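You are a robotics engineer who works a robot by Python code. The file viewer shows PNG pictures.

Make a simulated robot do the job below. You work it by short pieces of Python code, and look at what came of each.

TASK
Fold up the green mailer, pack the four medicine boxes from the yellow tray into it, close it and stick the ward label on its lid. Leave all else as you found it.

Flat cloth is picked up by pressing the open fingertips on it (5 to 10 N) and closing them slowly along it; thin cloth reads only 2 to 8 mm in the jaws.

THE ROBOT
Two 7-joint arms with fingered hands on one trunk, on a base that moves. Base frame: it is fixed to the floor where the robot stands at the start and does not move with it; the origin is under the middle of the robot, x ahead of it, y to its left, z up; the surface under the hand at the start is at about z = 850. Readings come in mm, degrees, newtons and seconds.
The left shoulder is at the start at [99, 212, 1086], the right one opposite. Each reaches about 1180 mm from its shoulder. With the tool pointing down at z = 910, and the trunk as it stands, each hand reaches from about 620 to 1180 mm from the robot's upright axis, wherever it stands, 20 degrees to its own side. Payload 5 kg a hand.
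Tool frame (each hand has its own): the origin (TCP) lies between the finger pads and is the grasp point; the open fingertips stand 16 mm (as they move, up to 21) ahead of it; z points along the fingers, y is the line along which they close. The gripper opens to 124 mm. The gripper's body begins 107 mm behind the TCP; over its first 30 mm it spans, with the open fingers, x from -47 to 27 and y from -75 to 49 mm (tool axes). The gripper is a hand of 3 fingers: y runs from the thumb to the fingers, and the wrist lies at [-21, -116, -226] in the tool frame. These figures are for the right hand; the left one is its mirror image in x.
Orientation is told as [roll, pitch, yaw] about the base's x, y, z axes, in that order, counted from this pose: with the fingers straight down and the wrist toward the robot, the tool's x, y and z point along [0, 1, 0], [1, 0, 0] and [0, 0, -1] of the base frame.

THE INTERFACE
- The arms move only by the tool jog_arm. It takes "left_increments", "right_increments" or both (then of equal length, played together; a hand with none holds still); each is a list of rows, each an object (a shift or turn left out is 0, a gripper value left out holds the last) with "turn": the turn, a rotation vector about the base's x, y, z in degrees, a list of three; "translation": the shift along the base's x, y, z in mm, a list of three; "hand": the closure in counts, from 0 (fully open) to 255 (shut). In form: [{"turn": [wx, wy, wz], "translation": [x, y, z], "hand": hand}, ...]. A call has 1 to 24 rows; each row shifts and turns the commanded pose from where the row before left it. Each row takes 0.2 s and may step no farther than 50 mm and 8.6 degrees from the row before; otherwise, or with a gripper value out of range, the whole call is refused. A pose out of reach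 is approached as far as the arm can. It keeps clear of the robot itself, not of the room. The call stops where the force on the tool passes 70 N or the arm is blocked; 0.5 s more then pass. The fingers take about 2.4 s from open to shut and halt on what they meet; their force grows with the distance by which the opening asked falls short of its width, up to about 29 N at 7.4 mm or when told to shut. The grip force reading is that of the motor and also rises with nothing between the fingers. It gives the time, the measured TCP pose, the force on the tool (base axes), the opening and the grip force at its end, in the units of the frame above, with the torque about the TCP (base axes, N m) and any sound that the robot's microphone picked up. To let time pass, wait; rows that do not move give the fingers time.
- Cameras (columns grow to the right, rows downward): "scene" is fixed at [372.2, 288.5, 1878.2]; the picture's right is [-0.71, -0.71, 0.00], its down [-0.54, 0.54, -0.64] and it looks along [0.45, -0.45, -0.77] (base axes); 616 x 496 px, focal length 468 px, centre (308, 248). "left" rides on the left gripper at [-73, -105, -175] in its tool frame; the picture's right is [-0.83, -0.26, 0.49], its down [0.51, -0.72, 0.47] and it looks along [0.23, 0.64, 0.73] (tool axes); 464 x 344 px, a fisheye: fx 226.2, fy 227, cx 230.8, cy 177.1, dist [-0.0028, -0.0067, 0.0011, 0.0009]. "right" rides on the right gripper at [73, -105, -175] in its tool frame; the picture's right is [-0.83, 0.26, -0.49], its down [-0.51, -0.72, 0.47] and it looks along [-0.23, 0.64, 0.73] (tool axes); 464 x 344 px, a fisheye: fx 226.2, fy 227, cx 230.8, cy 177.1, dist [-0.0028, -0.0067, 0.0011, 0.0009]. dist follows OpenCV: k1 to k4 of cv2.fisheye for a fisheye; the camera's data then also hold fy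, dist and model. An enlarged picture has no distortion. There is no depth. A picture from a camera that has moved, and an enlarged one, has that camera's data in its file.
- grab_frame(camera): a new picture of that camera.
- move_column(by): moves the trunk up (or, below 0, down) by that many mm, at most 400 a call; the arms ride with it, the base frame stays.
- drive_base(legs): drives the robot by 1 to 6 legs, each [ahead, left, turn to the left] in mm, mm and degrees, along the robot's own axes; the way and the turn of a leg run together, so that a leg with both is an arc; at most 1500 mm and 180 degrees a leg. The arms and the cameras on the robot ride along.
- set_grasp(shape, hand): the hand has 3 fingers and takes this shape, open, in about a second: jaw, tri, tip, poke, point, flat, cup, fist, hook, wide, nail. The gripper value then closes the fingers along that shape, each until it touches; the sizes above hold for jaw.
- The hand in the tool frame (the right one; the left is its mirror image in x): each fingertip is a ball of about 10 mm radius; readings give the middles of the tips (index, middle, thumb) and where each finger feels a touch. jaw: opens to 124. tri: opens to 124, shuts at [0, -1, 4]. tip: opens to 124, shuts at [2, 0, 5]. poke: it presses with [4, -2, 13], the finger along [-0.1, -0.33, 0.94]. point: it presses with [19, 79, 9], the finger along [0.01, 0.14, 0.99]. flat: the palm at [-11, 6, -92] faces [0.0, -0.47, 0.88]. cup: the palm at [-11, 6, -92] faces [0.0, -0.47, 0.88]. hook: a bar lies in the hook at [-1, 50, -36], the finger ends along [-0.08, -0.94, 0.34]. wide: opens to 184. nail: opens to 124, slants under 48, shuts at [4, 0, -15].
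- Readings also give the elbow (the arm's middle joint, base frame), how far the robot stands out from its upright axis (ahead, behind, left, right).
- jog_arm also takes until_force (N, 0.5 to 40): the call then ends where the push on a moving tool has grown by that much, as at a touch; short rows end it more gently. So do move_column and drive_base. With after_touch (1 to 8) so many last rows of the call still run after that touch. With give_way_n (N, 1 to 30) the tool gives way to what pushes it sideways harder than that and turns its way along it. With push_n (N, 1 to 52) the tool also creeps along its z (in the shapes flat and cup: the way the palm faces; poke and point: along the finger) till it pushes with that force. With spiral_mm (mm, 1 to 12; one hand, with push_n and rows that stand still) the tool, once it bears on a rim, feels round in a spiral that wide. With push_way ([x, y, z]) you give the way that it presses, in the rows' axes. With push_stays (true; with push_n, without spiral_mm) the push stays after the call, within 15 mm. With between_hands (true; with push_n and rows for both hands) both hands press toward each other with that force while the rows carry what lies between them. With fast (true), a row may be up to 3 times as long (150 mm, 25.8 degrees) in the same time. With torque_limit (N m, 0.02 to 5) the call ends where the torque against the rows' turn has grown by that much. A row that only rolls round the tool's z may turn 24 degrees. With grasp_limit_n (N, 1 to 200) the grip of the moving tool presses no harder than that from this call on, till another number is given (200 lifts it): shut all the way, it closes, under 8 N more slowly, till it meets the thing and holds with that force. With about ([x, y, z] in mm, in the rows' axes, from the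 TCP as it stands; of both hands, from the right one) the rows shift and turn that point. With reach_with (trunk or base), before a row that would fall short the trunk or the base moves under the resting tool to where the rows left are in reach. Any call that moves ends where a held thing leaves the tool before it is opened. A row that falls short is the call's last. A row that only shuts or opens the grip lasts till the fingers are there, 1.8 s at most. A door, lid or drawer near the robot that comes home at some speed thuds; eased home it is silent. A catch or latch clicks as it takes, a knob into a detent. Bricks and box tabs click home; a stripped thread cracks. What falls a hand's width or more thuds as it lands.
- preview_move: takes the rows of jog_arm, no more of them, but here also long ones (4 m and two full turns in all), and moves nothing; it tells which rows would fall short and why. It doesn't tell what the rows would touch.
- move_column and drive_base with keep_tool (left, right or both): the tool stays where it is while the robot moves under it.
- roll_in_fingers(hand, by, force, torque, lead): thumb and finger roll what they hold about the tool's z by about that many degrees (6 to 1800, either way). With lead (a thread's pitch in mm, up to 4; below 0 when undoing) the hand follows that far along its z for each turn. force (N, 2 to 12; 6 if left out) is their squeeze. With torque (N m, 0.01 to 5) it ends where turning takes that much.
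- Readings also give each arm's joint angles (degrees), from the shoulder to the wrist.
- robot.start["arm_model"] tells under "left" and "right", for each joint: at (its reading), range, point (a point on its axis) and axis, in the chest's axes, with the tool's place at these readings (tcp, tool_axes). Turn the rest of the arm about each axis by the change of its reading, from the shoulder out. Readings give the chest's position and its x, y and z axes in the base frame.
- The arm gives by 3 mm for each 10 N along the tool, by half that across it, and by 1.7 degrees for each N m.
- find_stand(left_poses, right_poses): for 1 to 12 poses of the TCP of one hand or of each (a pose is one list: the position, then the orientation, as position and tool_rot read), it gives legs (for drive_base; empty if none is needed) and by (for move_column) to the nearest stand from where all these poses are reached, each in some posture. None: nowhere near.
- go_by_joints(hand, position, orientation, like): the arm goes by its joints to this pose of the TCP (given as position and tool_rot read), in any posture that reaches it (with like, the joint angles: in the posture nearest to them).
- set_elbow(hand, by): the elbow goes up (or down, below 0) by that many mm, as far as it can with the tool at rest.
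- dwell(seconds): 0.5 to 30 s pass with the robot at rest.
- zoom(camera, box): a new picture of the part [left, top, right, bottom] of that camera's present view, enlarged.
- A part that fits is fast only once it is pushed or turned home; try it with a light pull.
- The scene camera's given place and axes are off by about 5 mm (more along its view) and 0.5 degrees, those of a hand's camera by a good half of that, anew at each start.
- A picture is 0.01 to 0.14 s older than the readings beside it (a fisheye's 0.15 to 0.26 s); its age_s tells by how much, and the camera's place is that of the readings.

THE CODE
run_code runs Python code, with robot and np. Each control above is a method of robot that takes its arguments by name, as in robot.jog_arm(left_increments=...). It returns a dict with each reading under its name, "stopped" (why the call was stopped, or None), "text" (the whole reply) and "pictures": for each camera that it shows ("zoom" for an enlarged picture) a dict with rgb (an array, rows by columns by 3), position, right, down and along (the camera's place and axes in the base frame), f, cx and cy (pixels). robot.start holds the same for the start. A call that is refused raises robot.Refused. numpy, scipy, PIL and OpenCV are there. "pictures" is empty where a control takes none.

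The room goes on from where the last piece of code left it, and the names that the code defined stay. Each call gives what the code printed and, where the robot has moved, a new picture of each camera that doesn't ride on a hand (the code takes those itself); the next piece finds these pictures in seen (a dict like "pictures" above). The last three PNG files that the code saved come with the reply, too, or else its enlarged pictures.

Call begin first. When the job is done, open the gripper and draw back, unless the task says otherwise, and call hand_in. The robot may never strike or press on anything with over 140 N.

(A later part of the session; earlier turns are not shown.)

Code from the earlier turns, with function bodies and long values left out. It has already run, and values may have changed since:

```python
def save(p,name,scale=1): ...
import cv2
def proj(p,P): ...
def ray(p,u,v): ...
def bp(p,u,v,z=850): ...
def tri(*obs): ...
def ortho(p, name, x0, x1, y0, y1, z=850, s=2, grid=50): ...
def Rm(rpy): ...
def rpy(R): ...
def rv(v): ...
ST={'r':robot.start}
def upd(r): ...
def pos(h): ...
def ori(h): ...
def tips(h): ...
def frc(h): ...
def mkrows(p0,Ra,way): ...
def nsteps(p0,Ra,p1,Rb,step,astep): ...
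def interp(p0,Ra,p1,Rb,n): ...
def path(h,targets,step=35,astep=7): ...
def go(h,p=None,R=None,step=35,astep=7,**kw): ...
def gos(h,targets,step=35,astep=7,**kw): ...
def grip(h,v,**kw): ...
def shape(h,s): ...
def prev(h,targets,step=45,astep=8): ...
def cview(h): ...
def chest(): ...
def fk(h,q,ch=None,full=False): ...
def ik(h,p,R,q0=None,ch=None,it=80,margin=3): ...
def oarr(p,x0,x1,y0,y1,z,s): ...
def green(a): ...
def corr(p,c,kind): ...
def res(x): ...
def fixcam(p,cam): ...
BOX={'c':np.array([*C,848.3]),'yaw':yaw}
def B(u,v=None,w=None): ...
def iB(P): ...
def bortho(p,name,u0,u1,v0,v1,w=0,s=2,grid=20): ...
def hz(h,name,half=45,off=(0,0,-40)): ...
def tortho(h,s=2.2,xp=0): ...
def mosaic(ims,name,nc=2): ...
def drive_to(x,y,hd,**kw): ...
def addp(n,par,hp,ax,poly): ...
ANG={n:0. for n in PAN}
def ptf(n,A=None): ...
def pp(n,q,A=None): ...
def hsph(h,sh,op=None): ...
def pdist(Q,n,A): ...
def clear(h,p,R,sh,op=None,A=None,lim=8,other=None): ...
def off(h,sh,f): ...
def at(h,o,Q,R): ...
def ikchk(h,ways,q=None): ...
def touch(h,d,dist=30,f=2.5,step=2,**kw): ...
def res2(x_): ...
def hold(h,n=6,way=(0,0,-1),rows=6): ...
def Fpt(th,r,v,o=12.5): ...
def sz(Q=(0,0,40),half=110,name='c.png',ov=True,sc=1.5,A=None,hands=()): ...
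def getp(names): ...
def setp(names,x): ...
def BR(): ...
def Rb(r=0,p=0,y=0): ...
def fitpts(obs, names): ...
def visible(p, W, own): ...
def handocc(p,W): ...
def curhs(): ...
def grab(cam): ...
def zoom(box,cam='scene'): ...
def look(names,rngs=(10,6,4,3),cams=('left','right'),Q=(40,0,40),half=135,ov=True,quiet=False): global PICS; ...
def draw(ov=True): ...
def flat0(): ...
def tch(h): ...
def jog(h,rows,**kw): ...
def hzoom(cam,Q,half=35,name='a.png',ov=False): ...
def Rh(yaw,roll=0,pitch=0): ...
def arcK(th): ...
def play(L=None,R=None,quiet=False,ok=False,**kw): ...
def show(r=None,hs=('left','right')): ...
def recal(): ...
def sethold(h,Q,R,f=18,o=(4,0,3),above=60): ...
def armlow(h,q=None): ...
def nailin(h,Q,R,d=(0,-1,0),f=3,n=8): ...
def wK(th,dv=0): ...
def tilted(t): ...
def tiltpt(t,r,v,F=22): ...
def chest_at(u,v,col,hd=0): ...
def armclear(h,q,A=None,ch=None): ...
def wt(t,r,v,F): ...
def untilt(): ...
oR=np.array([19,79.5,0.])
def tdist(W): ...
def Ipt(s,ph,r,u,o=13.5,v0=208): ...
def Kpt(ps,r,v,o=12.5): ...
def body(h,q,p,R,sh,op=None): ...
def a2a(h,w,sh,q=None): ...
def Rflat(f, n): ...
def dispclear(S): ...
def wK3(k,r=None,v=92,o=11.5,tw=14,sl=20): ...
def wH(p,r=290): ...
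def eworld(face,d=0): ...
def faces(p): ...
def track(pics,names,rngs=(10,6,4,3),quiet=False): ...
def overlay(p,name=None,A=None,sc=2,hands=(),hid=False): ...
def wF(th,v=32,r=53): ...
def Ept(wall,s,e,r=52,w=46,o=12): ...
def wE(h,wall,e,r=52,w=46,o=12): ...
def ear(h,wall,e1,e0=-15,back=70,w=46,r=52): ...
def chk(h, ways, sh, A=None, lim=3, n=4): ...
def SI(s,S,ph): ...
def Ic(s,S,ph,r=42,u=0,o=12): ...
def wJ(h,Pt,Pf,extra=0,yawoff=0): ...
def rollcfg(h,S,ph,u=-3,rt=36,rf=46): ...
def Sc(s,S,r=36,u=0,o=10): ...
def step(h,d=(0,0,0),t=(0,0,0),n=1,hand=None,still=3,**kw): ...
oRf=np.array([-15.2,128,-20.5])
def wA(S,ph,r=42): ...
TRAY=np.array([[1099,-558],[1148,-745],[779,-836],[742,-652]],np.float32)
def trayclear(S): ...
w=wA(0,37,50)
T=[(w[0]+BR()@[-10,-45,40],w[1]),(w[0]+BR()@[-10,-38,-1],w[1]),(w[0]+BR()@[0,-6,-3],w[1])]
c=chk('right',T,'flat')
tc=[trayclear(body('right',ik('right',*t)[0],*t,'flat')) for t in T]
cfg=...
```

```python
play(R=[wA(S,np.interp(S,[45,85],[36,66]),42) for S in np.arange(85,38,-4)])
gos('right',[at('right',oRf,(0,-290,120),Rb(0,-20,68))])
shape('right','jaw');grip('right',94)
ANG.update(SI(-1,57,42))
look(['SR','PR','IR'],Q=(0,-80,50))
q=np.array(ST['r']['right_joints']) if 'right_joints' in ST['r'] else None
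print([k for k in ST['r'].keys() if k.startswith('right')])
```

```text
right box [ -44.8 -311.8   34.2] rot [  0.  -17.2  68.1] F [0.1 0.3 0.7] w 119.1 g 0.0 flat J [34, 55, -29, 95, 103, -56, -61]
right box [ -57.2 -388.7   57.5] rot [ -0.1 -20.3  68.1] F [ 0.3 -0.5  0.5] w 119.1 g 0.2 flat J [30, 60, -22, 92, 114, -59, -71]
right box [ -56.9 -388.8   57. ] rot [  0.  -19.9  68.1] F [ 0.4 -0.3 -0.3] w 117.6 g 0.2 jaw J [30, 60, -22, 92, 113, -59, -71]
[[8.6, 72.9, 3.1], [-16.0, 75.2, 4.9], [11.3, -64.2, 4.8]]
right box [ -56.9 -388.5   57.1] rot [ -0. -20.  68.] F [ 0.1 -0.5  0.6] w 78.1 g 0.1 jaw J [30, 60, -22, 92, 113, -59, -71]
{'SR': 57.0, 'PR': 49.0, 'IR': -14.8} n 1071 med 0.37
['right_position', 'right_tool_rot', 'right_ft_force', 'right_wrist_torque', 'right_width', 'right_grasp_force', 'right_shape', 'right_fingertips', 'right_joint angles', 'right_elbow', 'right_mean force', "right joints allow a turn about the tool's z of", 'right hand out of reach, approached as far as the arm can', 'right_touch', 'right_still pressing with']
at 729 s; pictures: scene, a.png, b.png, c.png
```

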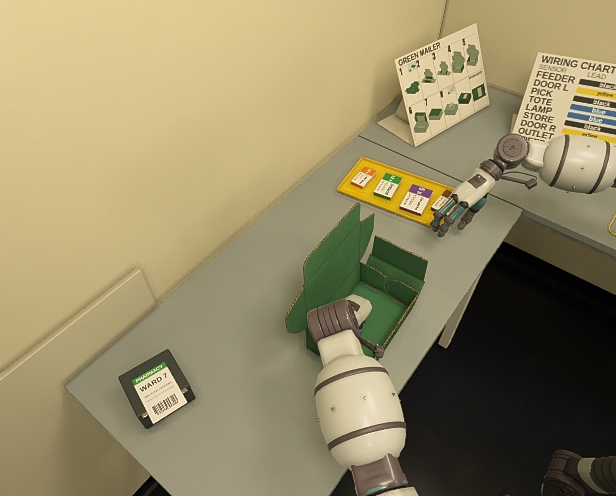

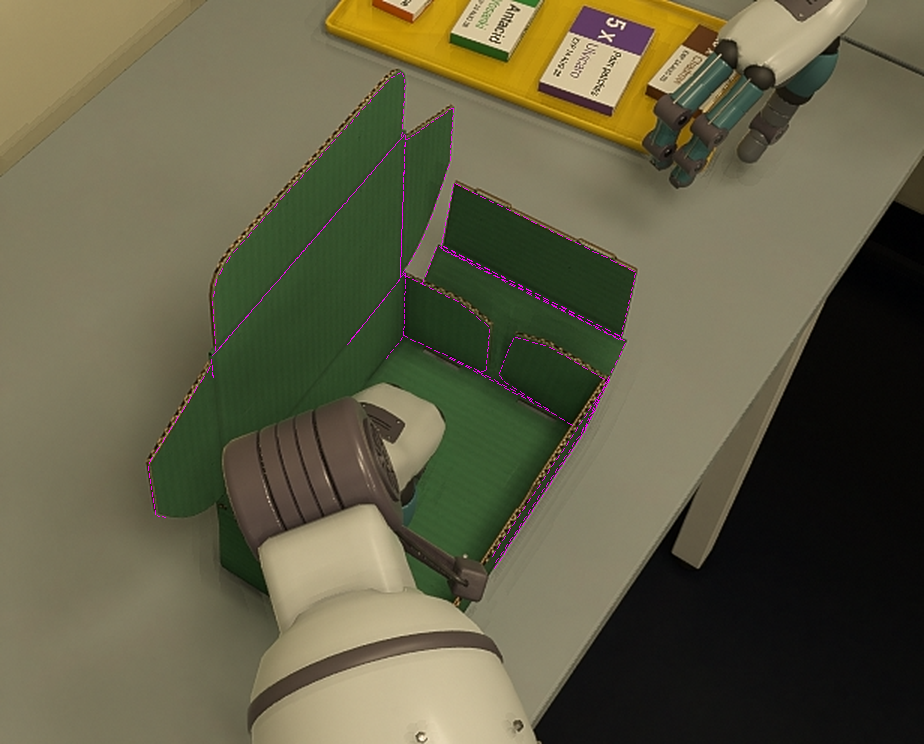

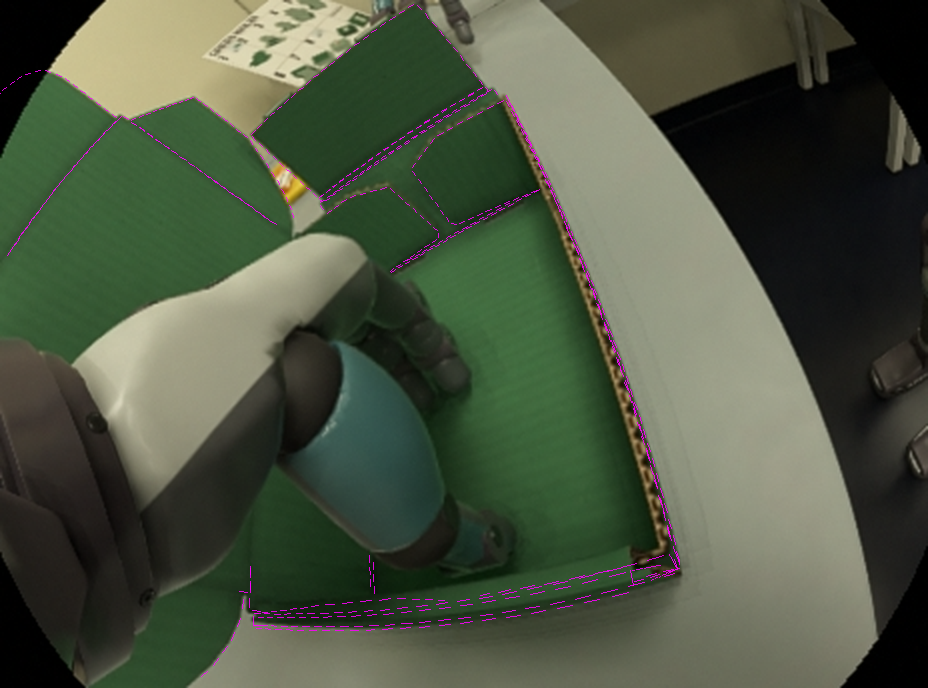

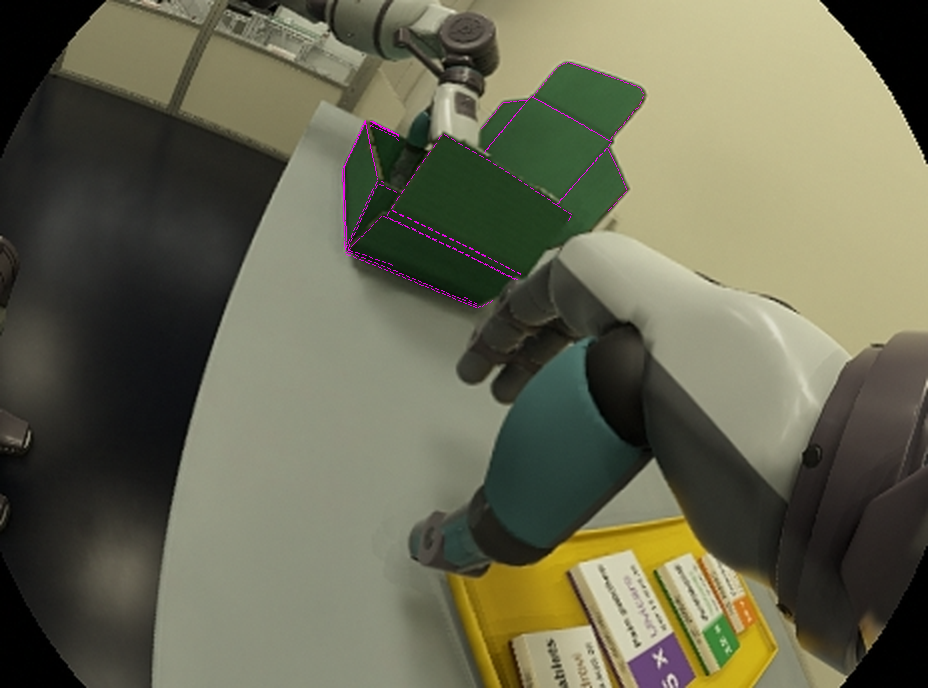

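```python
w=rollcfg('right',50,36)[0]
Rz=rv([0,0,BOX['yaw']])
app=[(w[0]+Rz@np.array([0,-50,40]),w[1]),(w[0]+Rz@np.array([0,-15,0]),w[1]),w]
cf=[(S,np.interp(S,[50,60,75,88],[36,50,60,62])) for S in np.arange(52,89,3)]+[(90,p) for p in np.arange(64,181,4)]
ways=path('right',[a[:2] for a in app],35,7)+[rollcfg('right',*c)[0] for c in cf]
q=ST['r']['right_joint angles']
for i,w_ in enumerate(ways):
    q,e1,e2=ik('right',w_[0],w_[1],q,it=50)
    S=body('right',q,w_[0],w_[1],'jaw',78)
    if i%2==0 or e1>1: print(i,iB(w_[0]).round(),np.round(q).astype(int),round(e1,1),round(e2,1),'tray',trayclear(S),'minz',(S[:,2]-S[:,3]).min().round()-848.8, (S[-11:,2]-S[-11:,3]).min().round()-848.8, w_[2] if len(w_)>2 else '')
```

```text
0 [ -48. -369.   67.] [ 29  50 -12  89 110 -70 -72] 0.0 0.0 tray 16 minz 34.200000000000045 136.20000000000005 
2 [ -30. -332.   85.] [ 33  40  -6  81 113 -82 -77] 0.0 0.0 tray 41 minz 45.200000000000045 90.20000000000005 
4 [ -12. -294.  104.] [ 38  33  -7  73 119 -90 -83] 0.0 0.0 tray 68 minz 57.200000000000045 78.20000000000005 
6 [  -3. -257.   93.] [ 41  30 -10  67 123 -92 -88] 0.0 0.0 tray 33 minz 43.200000000000045 57.200000000000045 
8 [  -3. -225.   73.] [ 40  27  -9  67 119 -92 -88] 0.0 0.0 tray 13 minz 23.200000000000045 38.200000000000045 
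10 [  -3. -209.   80.] [ 40  26  -9  69 118 -90 -86] 0.0 0.0 tray 20 minz 30.200000000000045 40.200000000000045 95
12 [  -3. -189.   85.] [ 40  25  -9  71 117 -89 -85] 0.0 0.0 tray 24 minz 34.200000000000045 41.200000000000045 97
14 [  -3. -173.   87.] [ 39  24  -9  72 116 -88 -85] 0.0 0.0 tray 26 minz 36.200000000000045 40.200000000000045 99
16 [  -3. -156.   86.] [ 39  23 -10  73 116 -87 -84] 0.0 0.0 tray 26 minz 36.200000000000045 38.200000000000045 100
18 [  -3. -142.   85.] [ 39  22 -10  73 115 -86 -84] 0.0 0.0 tray 27 minz 35.200000000000045 36.200000000000045 101
20 [  -3. -128.   82.] [ 39  21 -11  74 114 -85 -84] 0.0 0.0 tray 27 minz 32.200000000000045 33.200000000000045 101
22 [  -3. -117.   78.] [ 39  20 -11  74 114 -84 -84] 0.0 0.0 tray 28 minz 28.200000000000045 30.200000000000045 103
24 [  -3. -113.   74.] [ 39  21 -12  74 113 -84 -84] 0.0 0.0 tray 33 minz 24.200000000000045 32.200000000000045 107
26 [  -3. -111.   71.] [ 40  23 -15  76 111 -82 -82] 0.0 0.0 tray 47 minz 24.200000000000045 43.200000000000045 112
28 [  -3. -109.   68.] [ 41  24 -18  78 109 -80 -80] 0.0 0.0 tray 58 minz 23.200000000000045 51.200000000000045 118
30 [  -3. -108.   65.] [ 42  26 -21  79 107 -78 -78] 0.0 0.0 tray 68 minz 22.200000000000045 59.200000000000045 125
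32 [  -3. -108.   61.] [ 43  28 -24  81 105 -76 -76] 0.0 0.0 tray 79 minz 22.200000000000045 69.20000000000005 133
34 [  -3. -107.   58.] [ 45  30 -27  82 103 -75 -74] 0.0 0.0 tray 90 minz 21.200000000000045 81.20000000000005 141
36 [  -3. -108.   55.] [ 46  31 -31  84 101 -73 -71] 0.0 0.0 tray 101 minz 21.200000000000045 93.20000000000005 150
38 [  -3. -108.   52.] [ 49  33 -35  85  99 -72 -68] 0.0 0.0 tray 113 minz 21.200000000000045 107.20000000000005 159
40 [  -3. -110.   48.] [ 51  35 -39  86  97 -71 -66] 0.0 0.0 tray 126 minz 22.200000000000045 123.20000000000005 170
42 [  -3. -111.   46.] [ 54  36 -44  87  95 -70 -63] 0.0 0.0 tray 138 minz 23.200000000000045 139.20000000000005 180
44 [  -3. -113.   43.] [ 57  37 -49  88  93 -69 -59] 0.0 0.0 tray 151 minz 24.200000000000045 157.20000000000005 192
46 [  -3. -115.   41.] [ 61  38 -54  88  91 -68 -56] 0.0 0.0 tray 163 minz 25.200000000000045 175.20000000000005 203
48 [  -3. -118.   39.] [ 64  39 -59  89  89 -68 -53] 0.0 0.0 tray 177 minz 26.200000000000045 188.20000000000005 215
50 [  -3. -120.   37.] [ 68  39 -64  89  87 -69 -49] 0.0 0.0 tray 191 minz 21.200000000000045 201.20000000000005 227
at 729 s; pictures: none, as the robot has not moved
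```

```python
gos('right',[app[0]])
def realclear(h='right',op=78):
    q=ST['r'][h+'_joint angles'];S=body(h,q,pos(h),ori(h),ST['r'][h+'_shape'],op);print('tray',trayclear(S),'arm minz',round((S[-11:,2]-S[-11:,3]).min()-848.8),'elbow',ST['r'][h+'_elbow'])
realclear()
q=ST['r']['right_joint angles']
for w_ in [app[1],w]+[rollcfg('right',*c)[0] for c in cf[:16:3]]:
    q,e1,e2=ik('right',w_[0],w_[1],q,it=50);S=body('right',q,w_[0],w_[1],'jaw',78);print(np.round(q).astype(int),trayclear(S),round((S[-11:,2]-S[-11:,3]).min()-848.8))
look([],Q=(0,-220,50),half=150)
```

```text
right box [  -4.1 -275.6  114.2] rot [  0.2 -54.2  89.8] F [ 0.6 -1.2  0.2] w 78.3 g 0.1 jaw J [44, 38, -20, 68, 133, -88, -90]
tray 53 arm minz 84 elbow [384.9, -816.8, 1031.7]
[ 41  29 -11  66 121 -92 -89] 13 41
[ 40  27  -9  67 119 -92 -88] 13 38
[ 40  26  -9  68 118 -91 -87] 16 39
[ 40  25  -9  71 117 -89 -85] 24 42
[ 39  23 -10  72 116 -87 -84] 27 40
[ 39  22 -10  73 115 -86 -84] 27 37
[ 39  21 -11  74 114 -85 -84] 28 32
[ 39  21 -12  74 113 -84 -84] 33 32
at 731 s; pictures: scene, a.png, b.png, c.png
```

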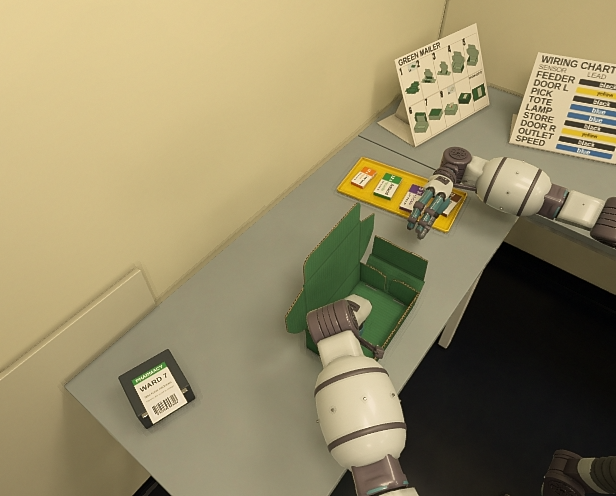

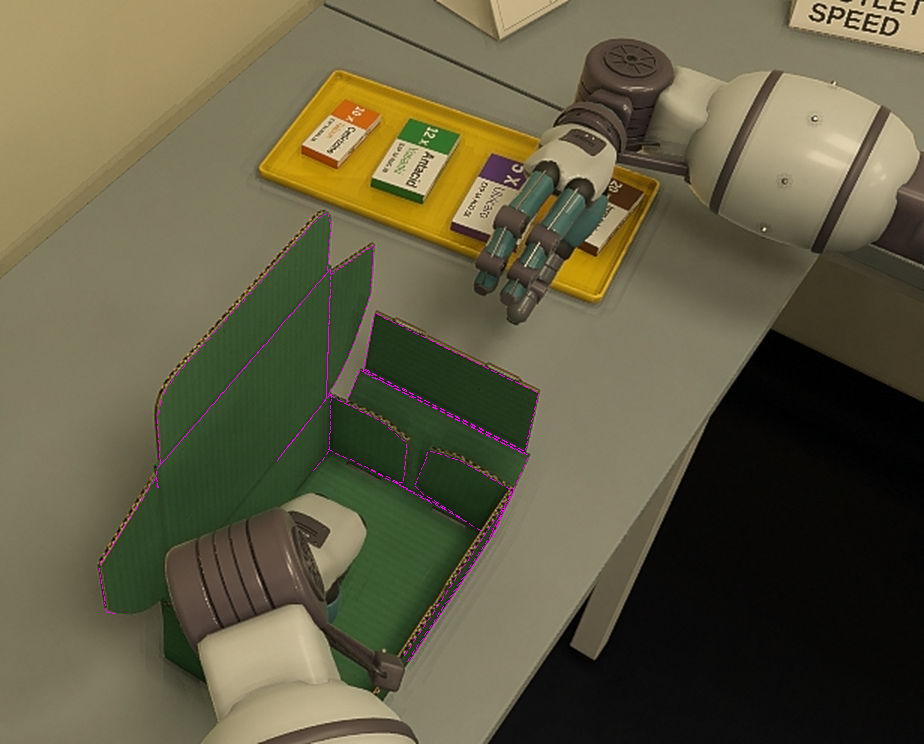

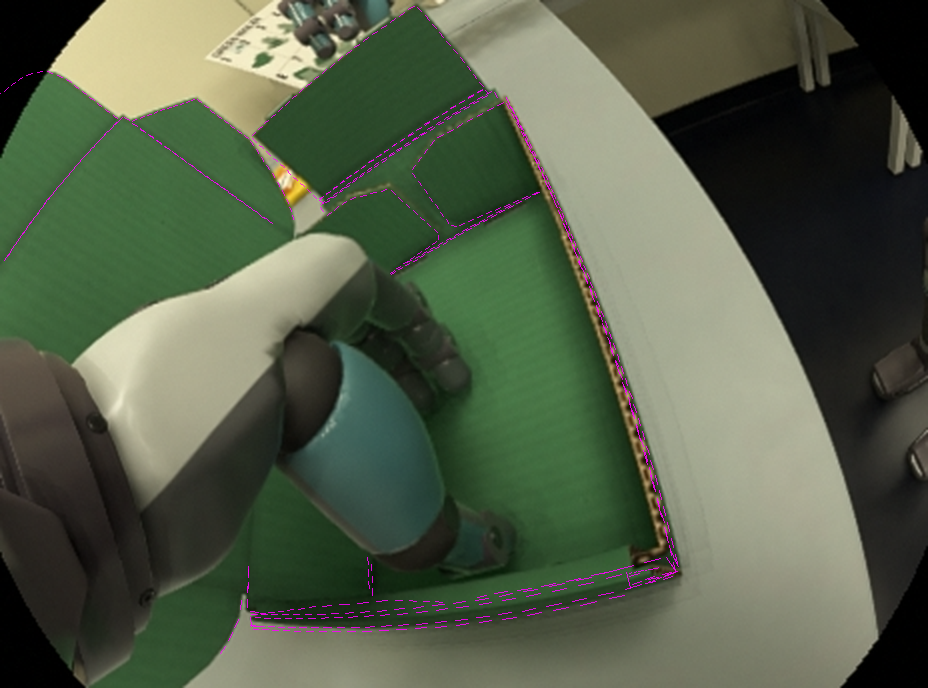

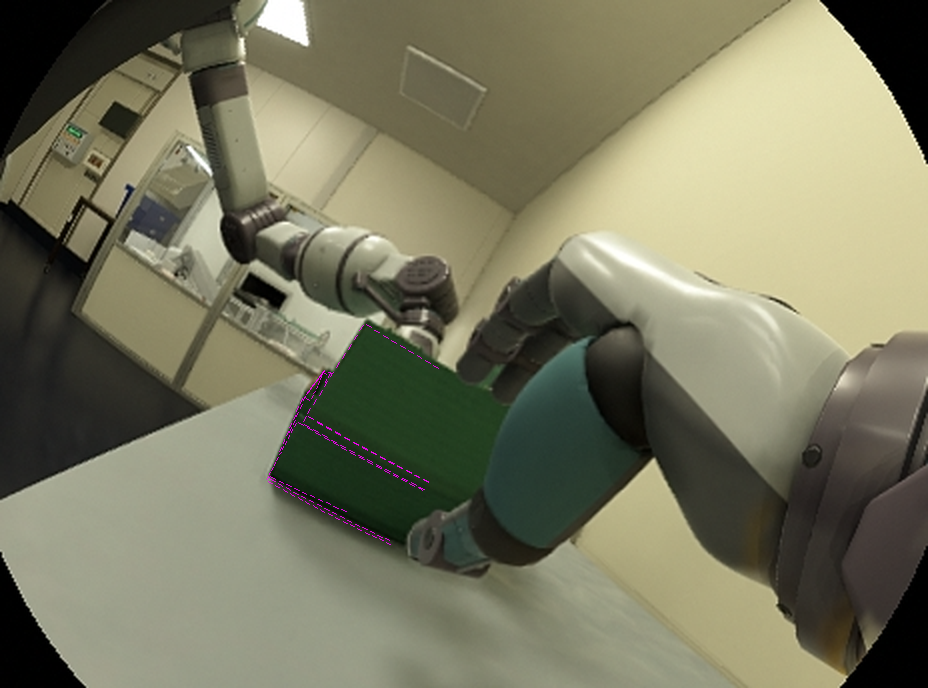

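```python
gos('right',[(app[1][0]+[0,0,6],app[1][1]),(w[0]+[0,0,4],w[1])],step=15)
realclear()
cf=[(S,np.interp(S,[50,60,75,88],[36,50,60,62])) for S in np.arange(52,89,3)]+[(90,p) for p in np.arange(64,105,4)]
play(R=[rollcfg('right',*c)[0] for c in cf])
realclear()
ANG.update({'SR':90,'PR':90,'IR':14})
look(['SR','PR','IR'],Q=(0,-80,50))
print(tch('right'))
```

```text
right box [  -2.7 -226.    76.4] rot [  0.3 -54.   89.8] F [-0.3 -0.1  0.4] w 78.3 g 0.0 jaw J [43, 34, -22, 67, 131, -85, -92]
tray 16 arm minz 52 elbow [382.0, -790.4, 1011.5]
right box [  -0.7 -108.1   63. ] rot [ -0.7 -35.5  90.3] F [-0.4 -1.5  1.5] w 55.4 g 2.2 jaw J [47, 34, -34, 81, 114, -69, -79]
tray 87 arm minz 99 elbow [404.8, -779.3, 1023.9]
{'SR': 88.9, 'PR': 77.1, 'IR': 26.9} n 700 med 0.59
[array([-10.3, -76.2,  72.1]), None, array([  -0.7, -127.9,   37.5])]
at 739 s; pictures: scene, a.png, b.png, c.png
```

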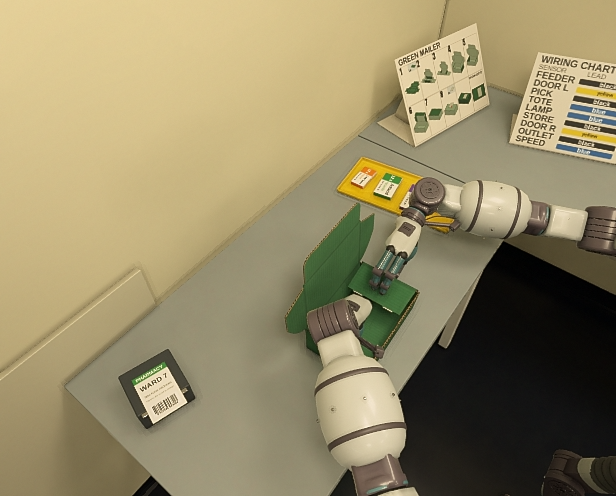

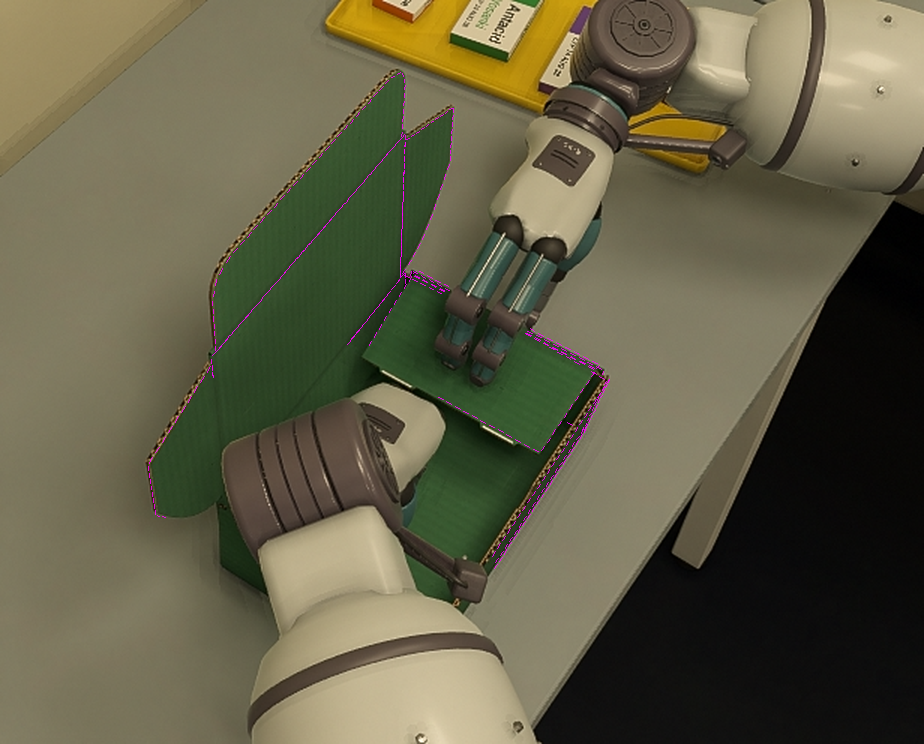

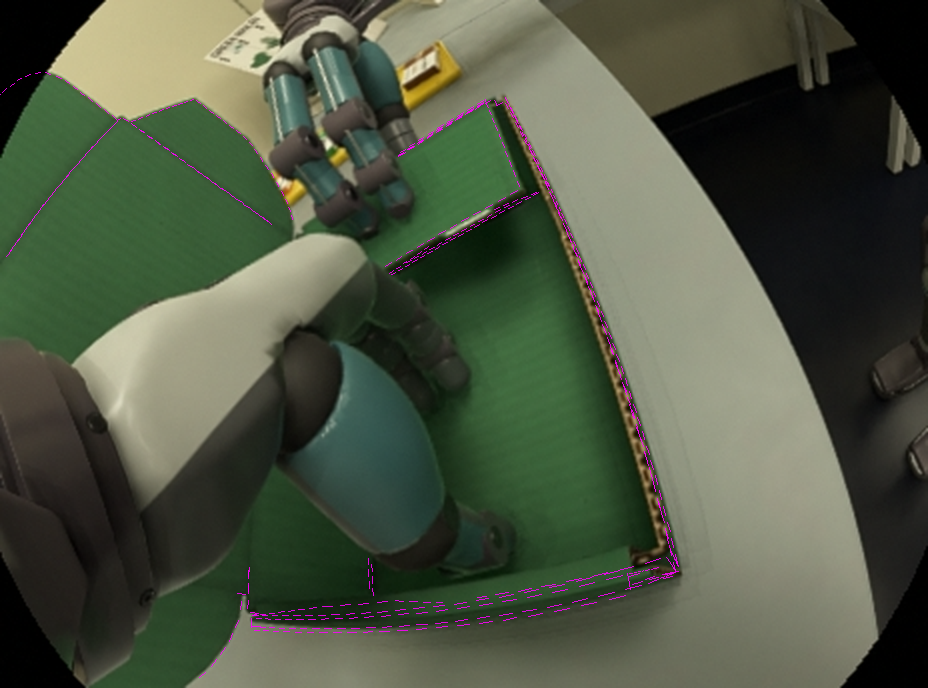

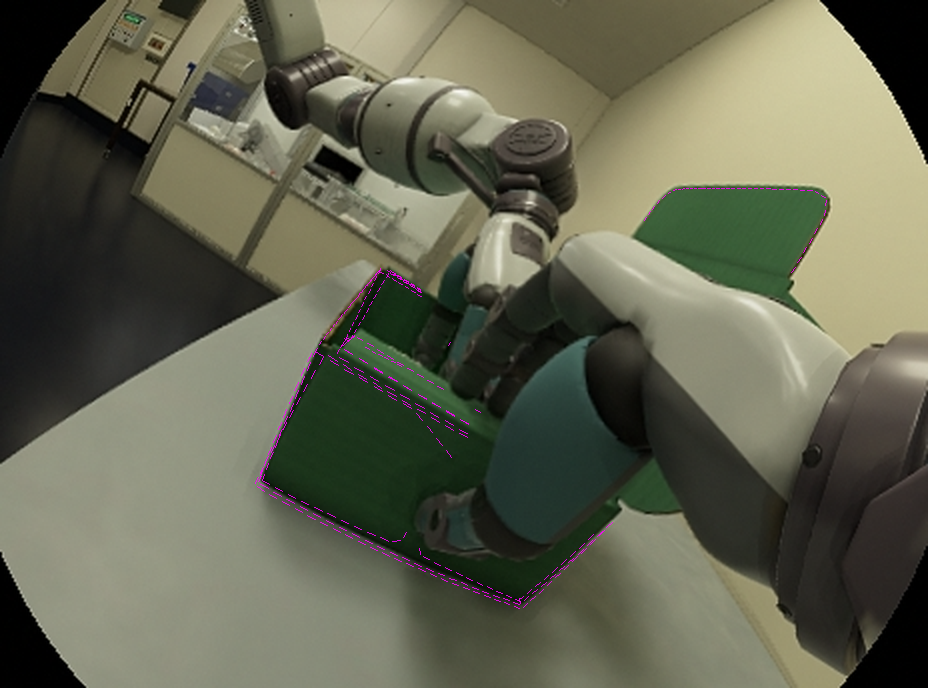

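```python
r=play(R=[rollcfg('right',90,p)[0] for p in np.arange(108,161,4)])
print(r['text'])
ANG.update({'SR':89,'PR':90,'IR':65})
look(['SR','PR','IR'],Q=(0,-80,50))
print(tch('right'))
```

```text
right box [  -6.4 -114.7   41.7] rot [ 0.1 -5.2 89.7] F [ 0.8 -2.2  0.6] w 32.0 g 12.6 jaw J [58, 37, -50, 88, 89, -71, -56]
clock: 741.9
left_position: [705.5, -187.1, 868.8]
left_tool_rot: [3.0, -0.4, -68.5]
left_ft_force: [0.2, -0.2, 16.3]
left_wrist_torque: [0.46, 0.28, -0.05]
left_width: 69.6
left_grasp_force: 0.0
left_shape: jaw
left_fingertips: [[-8.1, 44.6, 5.6], [14.9, 44.2, 4.8], [-0.6, -45.3, 2.3]]
left_touch: [[-12.9, 48.2, 16.6], -, [-5.0, -51.6, 15.4]]
left_joint angles: [56.8, 33.5, -51.5, 91.1, 74.0, -65.9, -41.7]
left_elbow: [282.4, 127.8, 1060.0]
right_position: [724.1, -348.2, 892.5]
right_tool_rot: [0.1, -5.2, 99.5]
right_ft_force: [1.2, -2.0, 0.6]
right_wrist_torque: [0.06, 0.03, -0.01]
right_width: 32.0
right_grasp_force: 12.6
right_shape: jaw
right_fingertips: [[8.3, 22.3, 4.5], [-14.9, 23.7, 3.3], [-0.1, -22.0, 2.4]]
right_touch: [[9.2, 13.9, 6.2], -, [0.2, -13.2, 3.0]]
right_joint angles: [58.1, 36.6, -49.8, 88.2, 88.8, -70.8, -56.2]
right_elbow: [453.3, -782.1, 1080.4]
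right joints allow a turn about the tool's z of: [140.0, -130.0]
trunk travel left (down, up): [-532.0, 31.0]
robot x, y, heading: [40.3, -372.8, 10.9]
stands out: [757.0, 260.0, 549.0, 573.0]
chest position: [49.8, -376.4, 1355.2]
chest axes: [[0.9542, 0.1818, -0.2374], [-0.1871, 0.9823, 0.0003], [0.2333, 0.0441, 0.9714]]
{'SR': 88.3, 'PR': 58.2, 'IR': 97.9} n 636 med 0.65
[array([ -14.2, -104.3,   36.3]), array([   9.2, -103.9,   38.1]), array([  -5.7, -127.1,   37.6])]
at 743 s; pictures: scene, a.png, b.png, c.png
```

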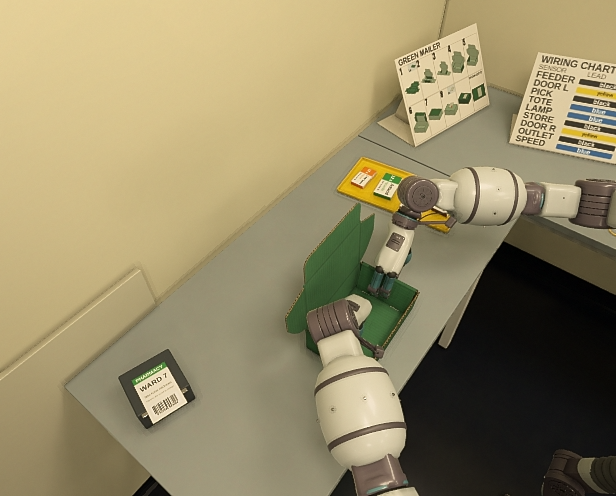

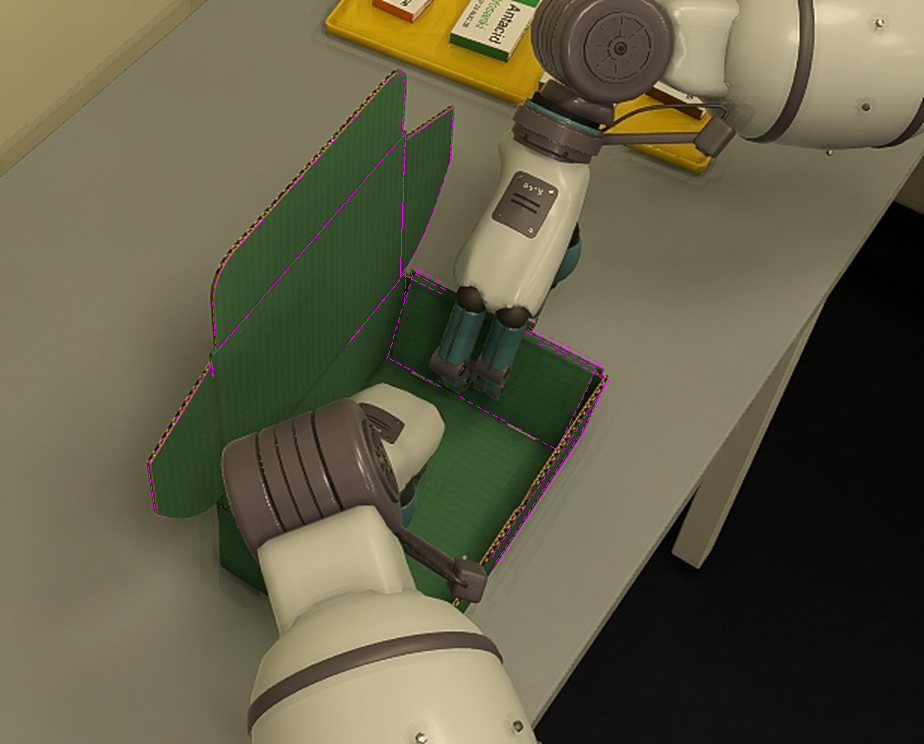

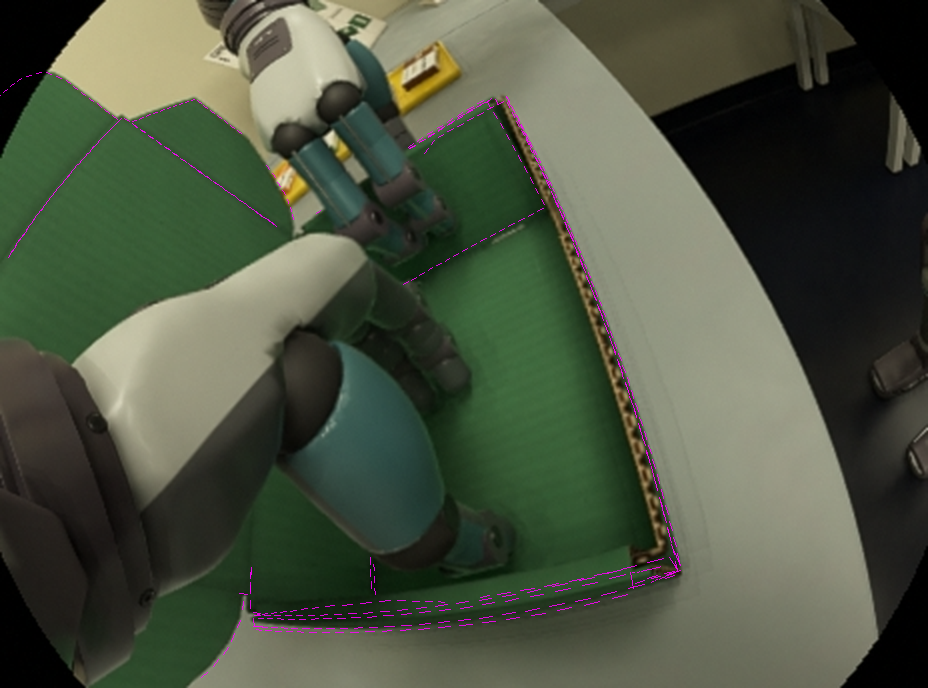

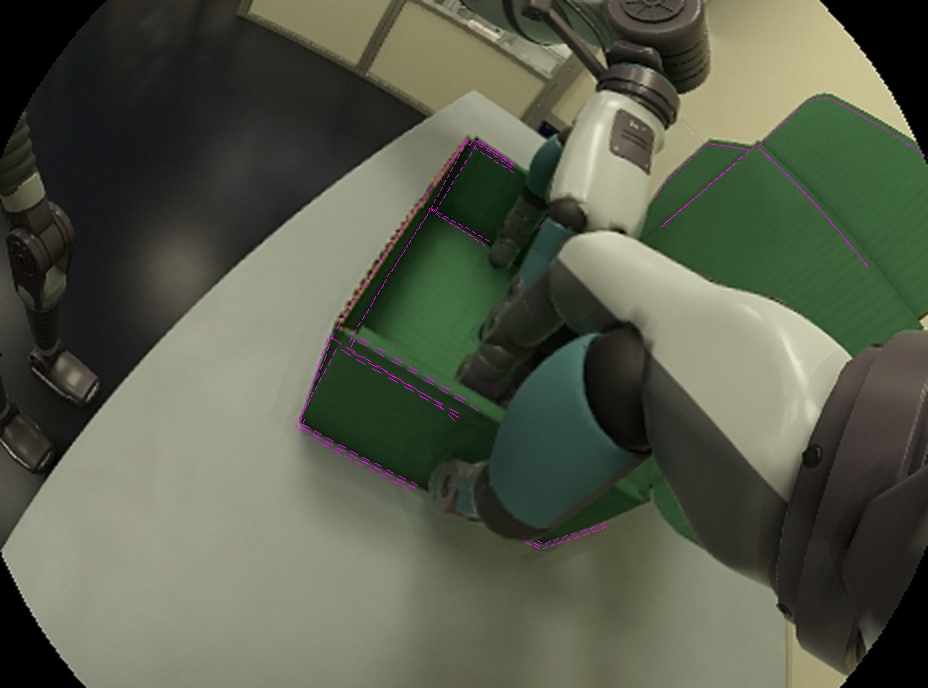

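```python
ws=[]
for p,dz in zip(np.arange(164,181,4),[0.5,1,1.5,2,2.5]):
    a=rollcfg('right',90,p)[0];ws.append((a[0]+[0,0,dz],a[1],a[2]))
r=play(R=ws)
print([l for l in r['text'].split('\n') if 'heard' in l], tch('right'))
step('right')
```

```text
right box [  -3.6 -115.2   41.1] rot [-0.5  6.8 90.3] F [-0.9  6.1  5.6] w 21.0 g 29.3 jaw J [63, 35, -55, 90, 79, -76, -49]
[] [array([ -12.7, -105.1,   34.4]), array([  14.6, -102.5,   28.9]), array([  -3.6, -126.9,   40.6])]
[  -3.3 -115.5   41.3] F [-0.7  6.   5.3] T [0.52, -0.07, -0.06] w 20.1 g 29.2  []
at 745 s; pictures: scene
```

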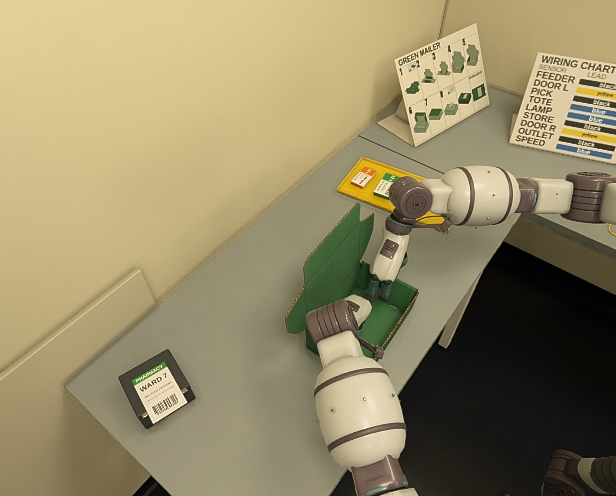

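```python
for i in range(4):
    r=step('right',(0,0,.6),(3,0,0))
    if 'click' in r['text']: break
print(tch('right'))
look([],Q=(0,-80,50),ov=False)
```

```text
[  -3.  -117.9   42.3] F [-1.9  4.9  3.7] T [0.32, 0.04, -0.07] w 19.5 g 28.7  []
[  -2.  -121.1   39.3] F [-2.2  2.2  3.2] T [0.15, 0.07, -0.08] w 19.3 g 29.4  []
[  -2.5 -121.    40.6] F [-1.4 -1.1  2.1] T [0.07, 0.03, -0.06] w 18.4 g 28.9  []
[  -2.  -122.9   39.9] F [-0.5 -3.9 -0. ] T [-0.03, 0.04, -0.06] w 14.9 g 24.9  []
[array([ -10.8, -118. ,   36.9]), array([  13.7, -117.7,   38.7]), array([  -1.6, -127.2,   38.6])]
at 751 s; pictures: scene, a.png, b.png, c.png
```

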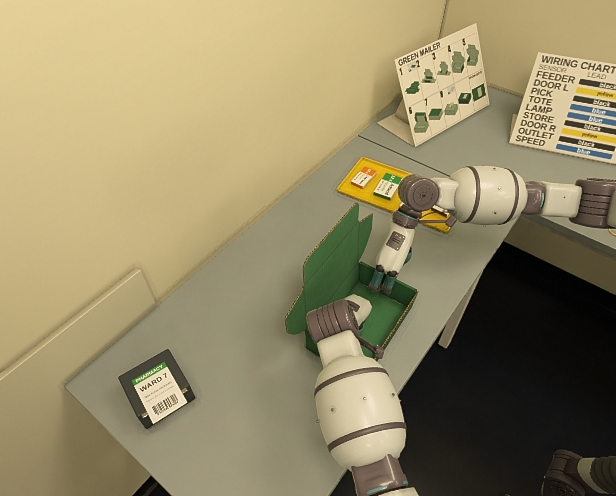

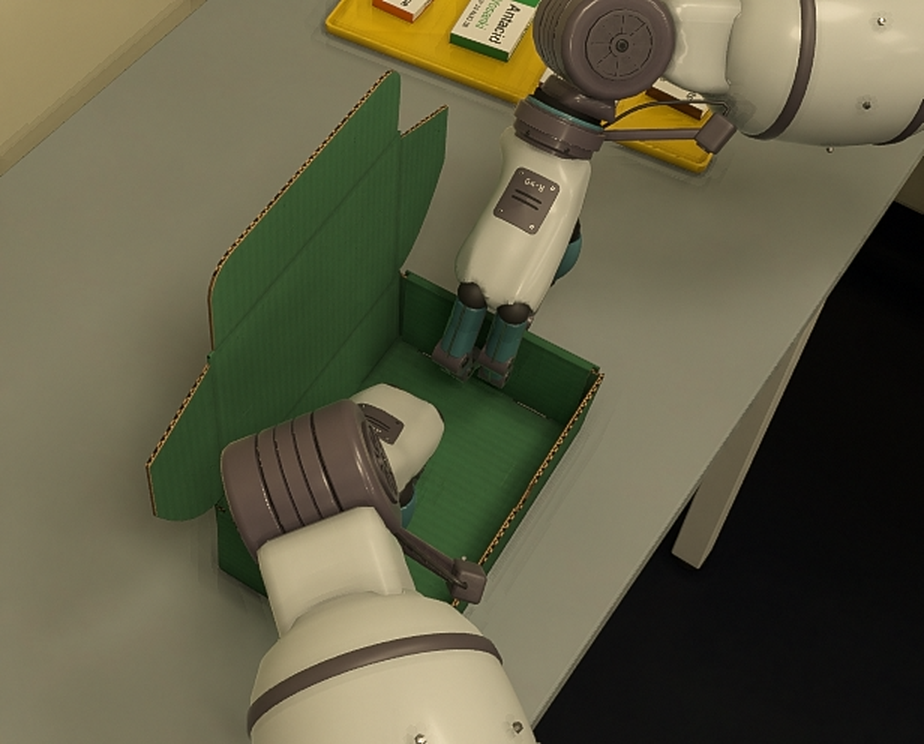

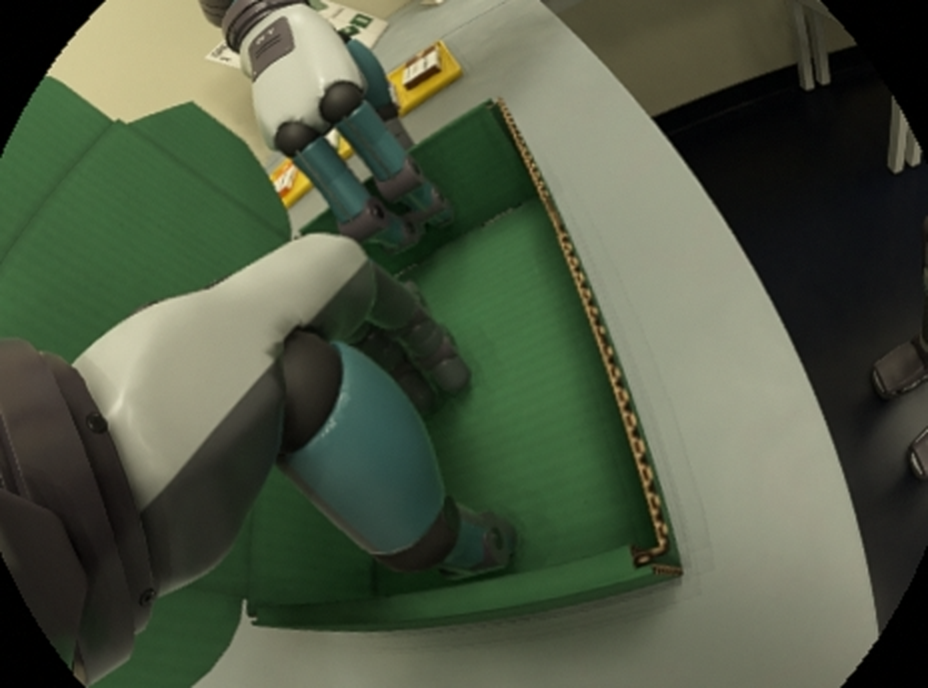

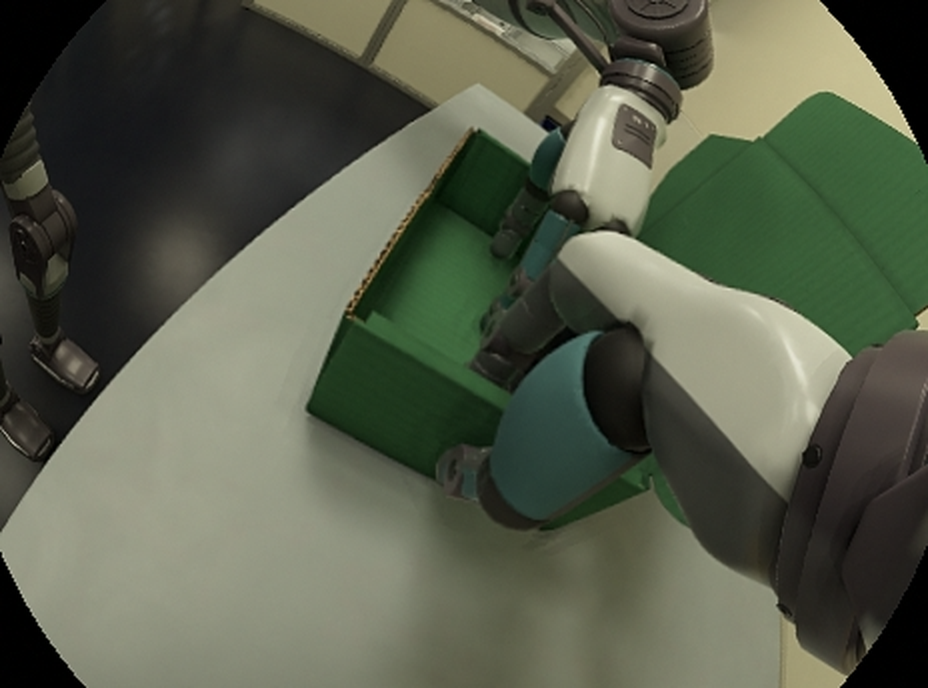

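```python
print([l for l in ST['r']['text'].split('\n') if 'heard' in l], ST['r'].get('heard'))
r=step('right',(0,0,0),hand=243)
r=step('right',(0,0,-1.5))
r=step('right',(0,0,-1.5))
print(tch('right'))
z=hzoom('left',(-35,-118,2),half=30,name='a.png')
sz((-20,-110,10),half=35,name='b.png',ov=False)
```

```text
[] click, click, click, click
[  -2.1 -121.1   40. ] F [-1.  -4.7 -0.2] T [-0.02, 0.0, 0.02] w 10.7 g 22.5  []
[  -1.9 -121.    39.7] F [-0.3 -5.5  2.4] T [-0.05, -0.0, -0.07] w 11.9 g 23.1  []
[  -1.9 -121.    39.6] F [-0.8 -6.2  4.4] T [-0.06, 0.03, -0.06] w 11.9 g 23.5  []
[array([  -9.9, -116.1,   36.8]), array([  12.8, -116. ,   37.8]), array([  -1.1, -125.5,   36.4])]
at 754 s; pictures: scene, a.png, b.png
```

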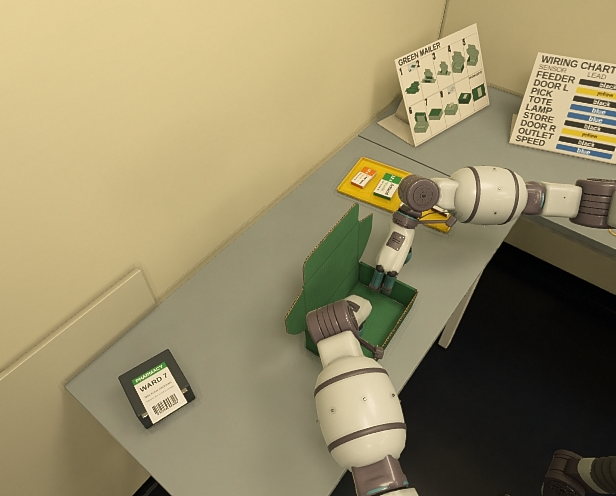

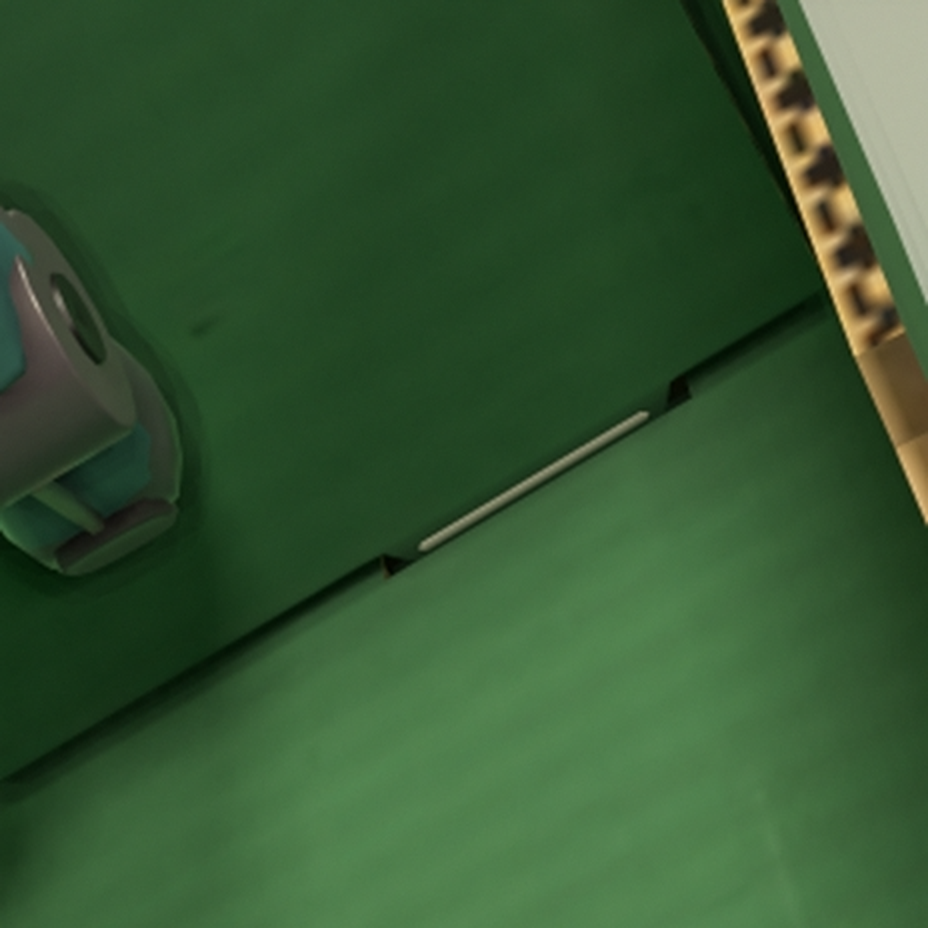

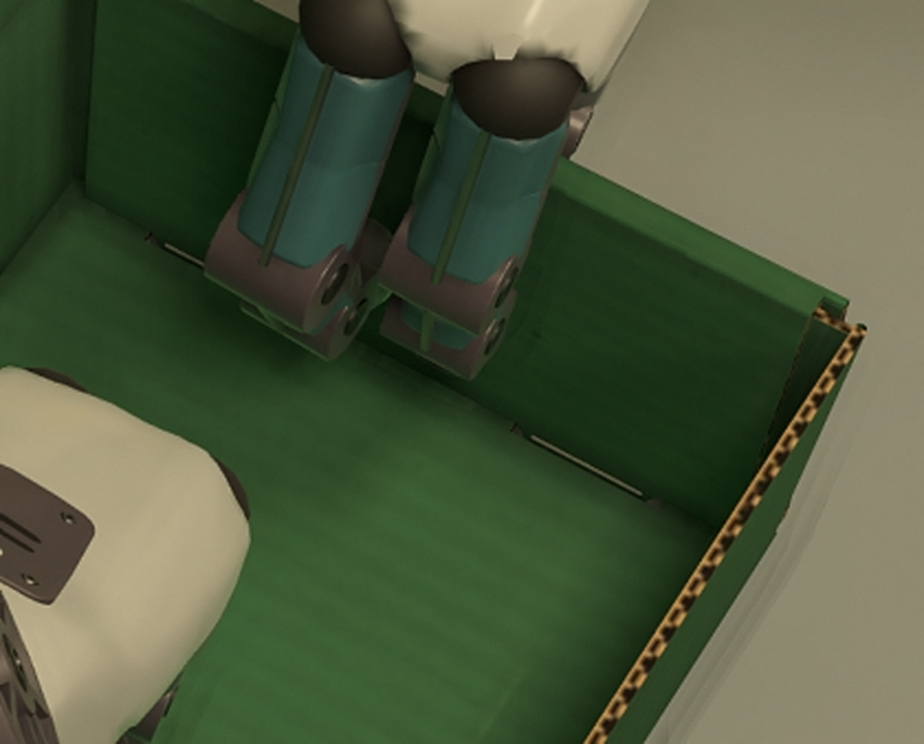

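```python
ST['r'].pop('heard',None)
r=step('right',(0,-1,-2))
r=step('right',(0,-1,-2))
r=step('right',(0,0,-2))
z=hzoom('left',(-35,-118,2),half=30,name='a.png')
print(ST['r'].get('heard'))
```

```text
[  -2.1 -122.1   39.5] F [-0.3 -4.1  7.9] T [-0.02, 0.0, -0.01] w 11.9 g 23.9  []
[  -2.1 -122.2   39.2] F [-0.4 -3.8 11.8] T [-0.04, -0.03, 0.0] w 11.9 g 23.6  []
[  -1.5 -121.9   38.4] F [-2.4 -2.8 15.3] T [-0.03, -0.01, 0.04] w 12.1 g 24.2  []
None
at 757 s; pictures: scene, a.png
```

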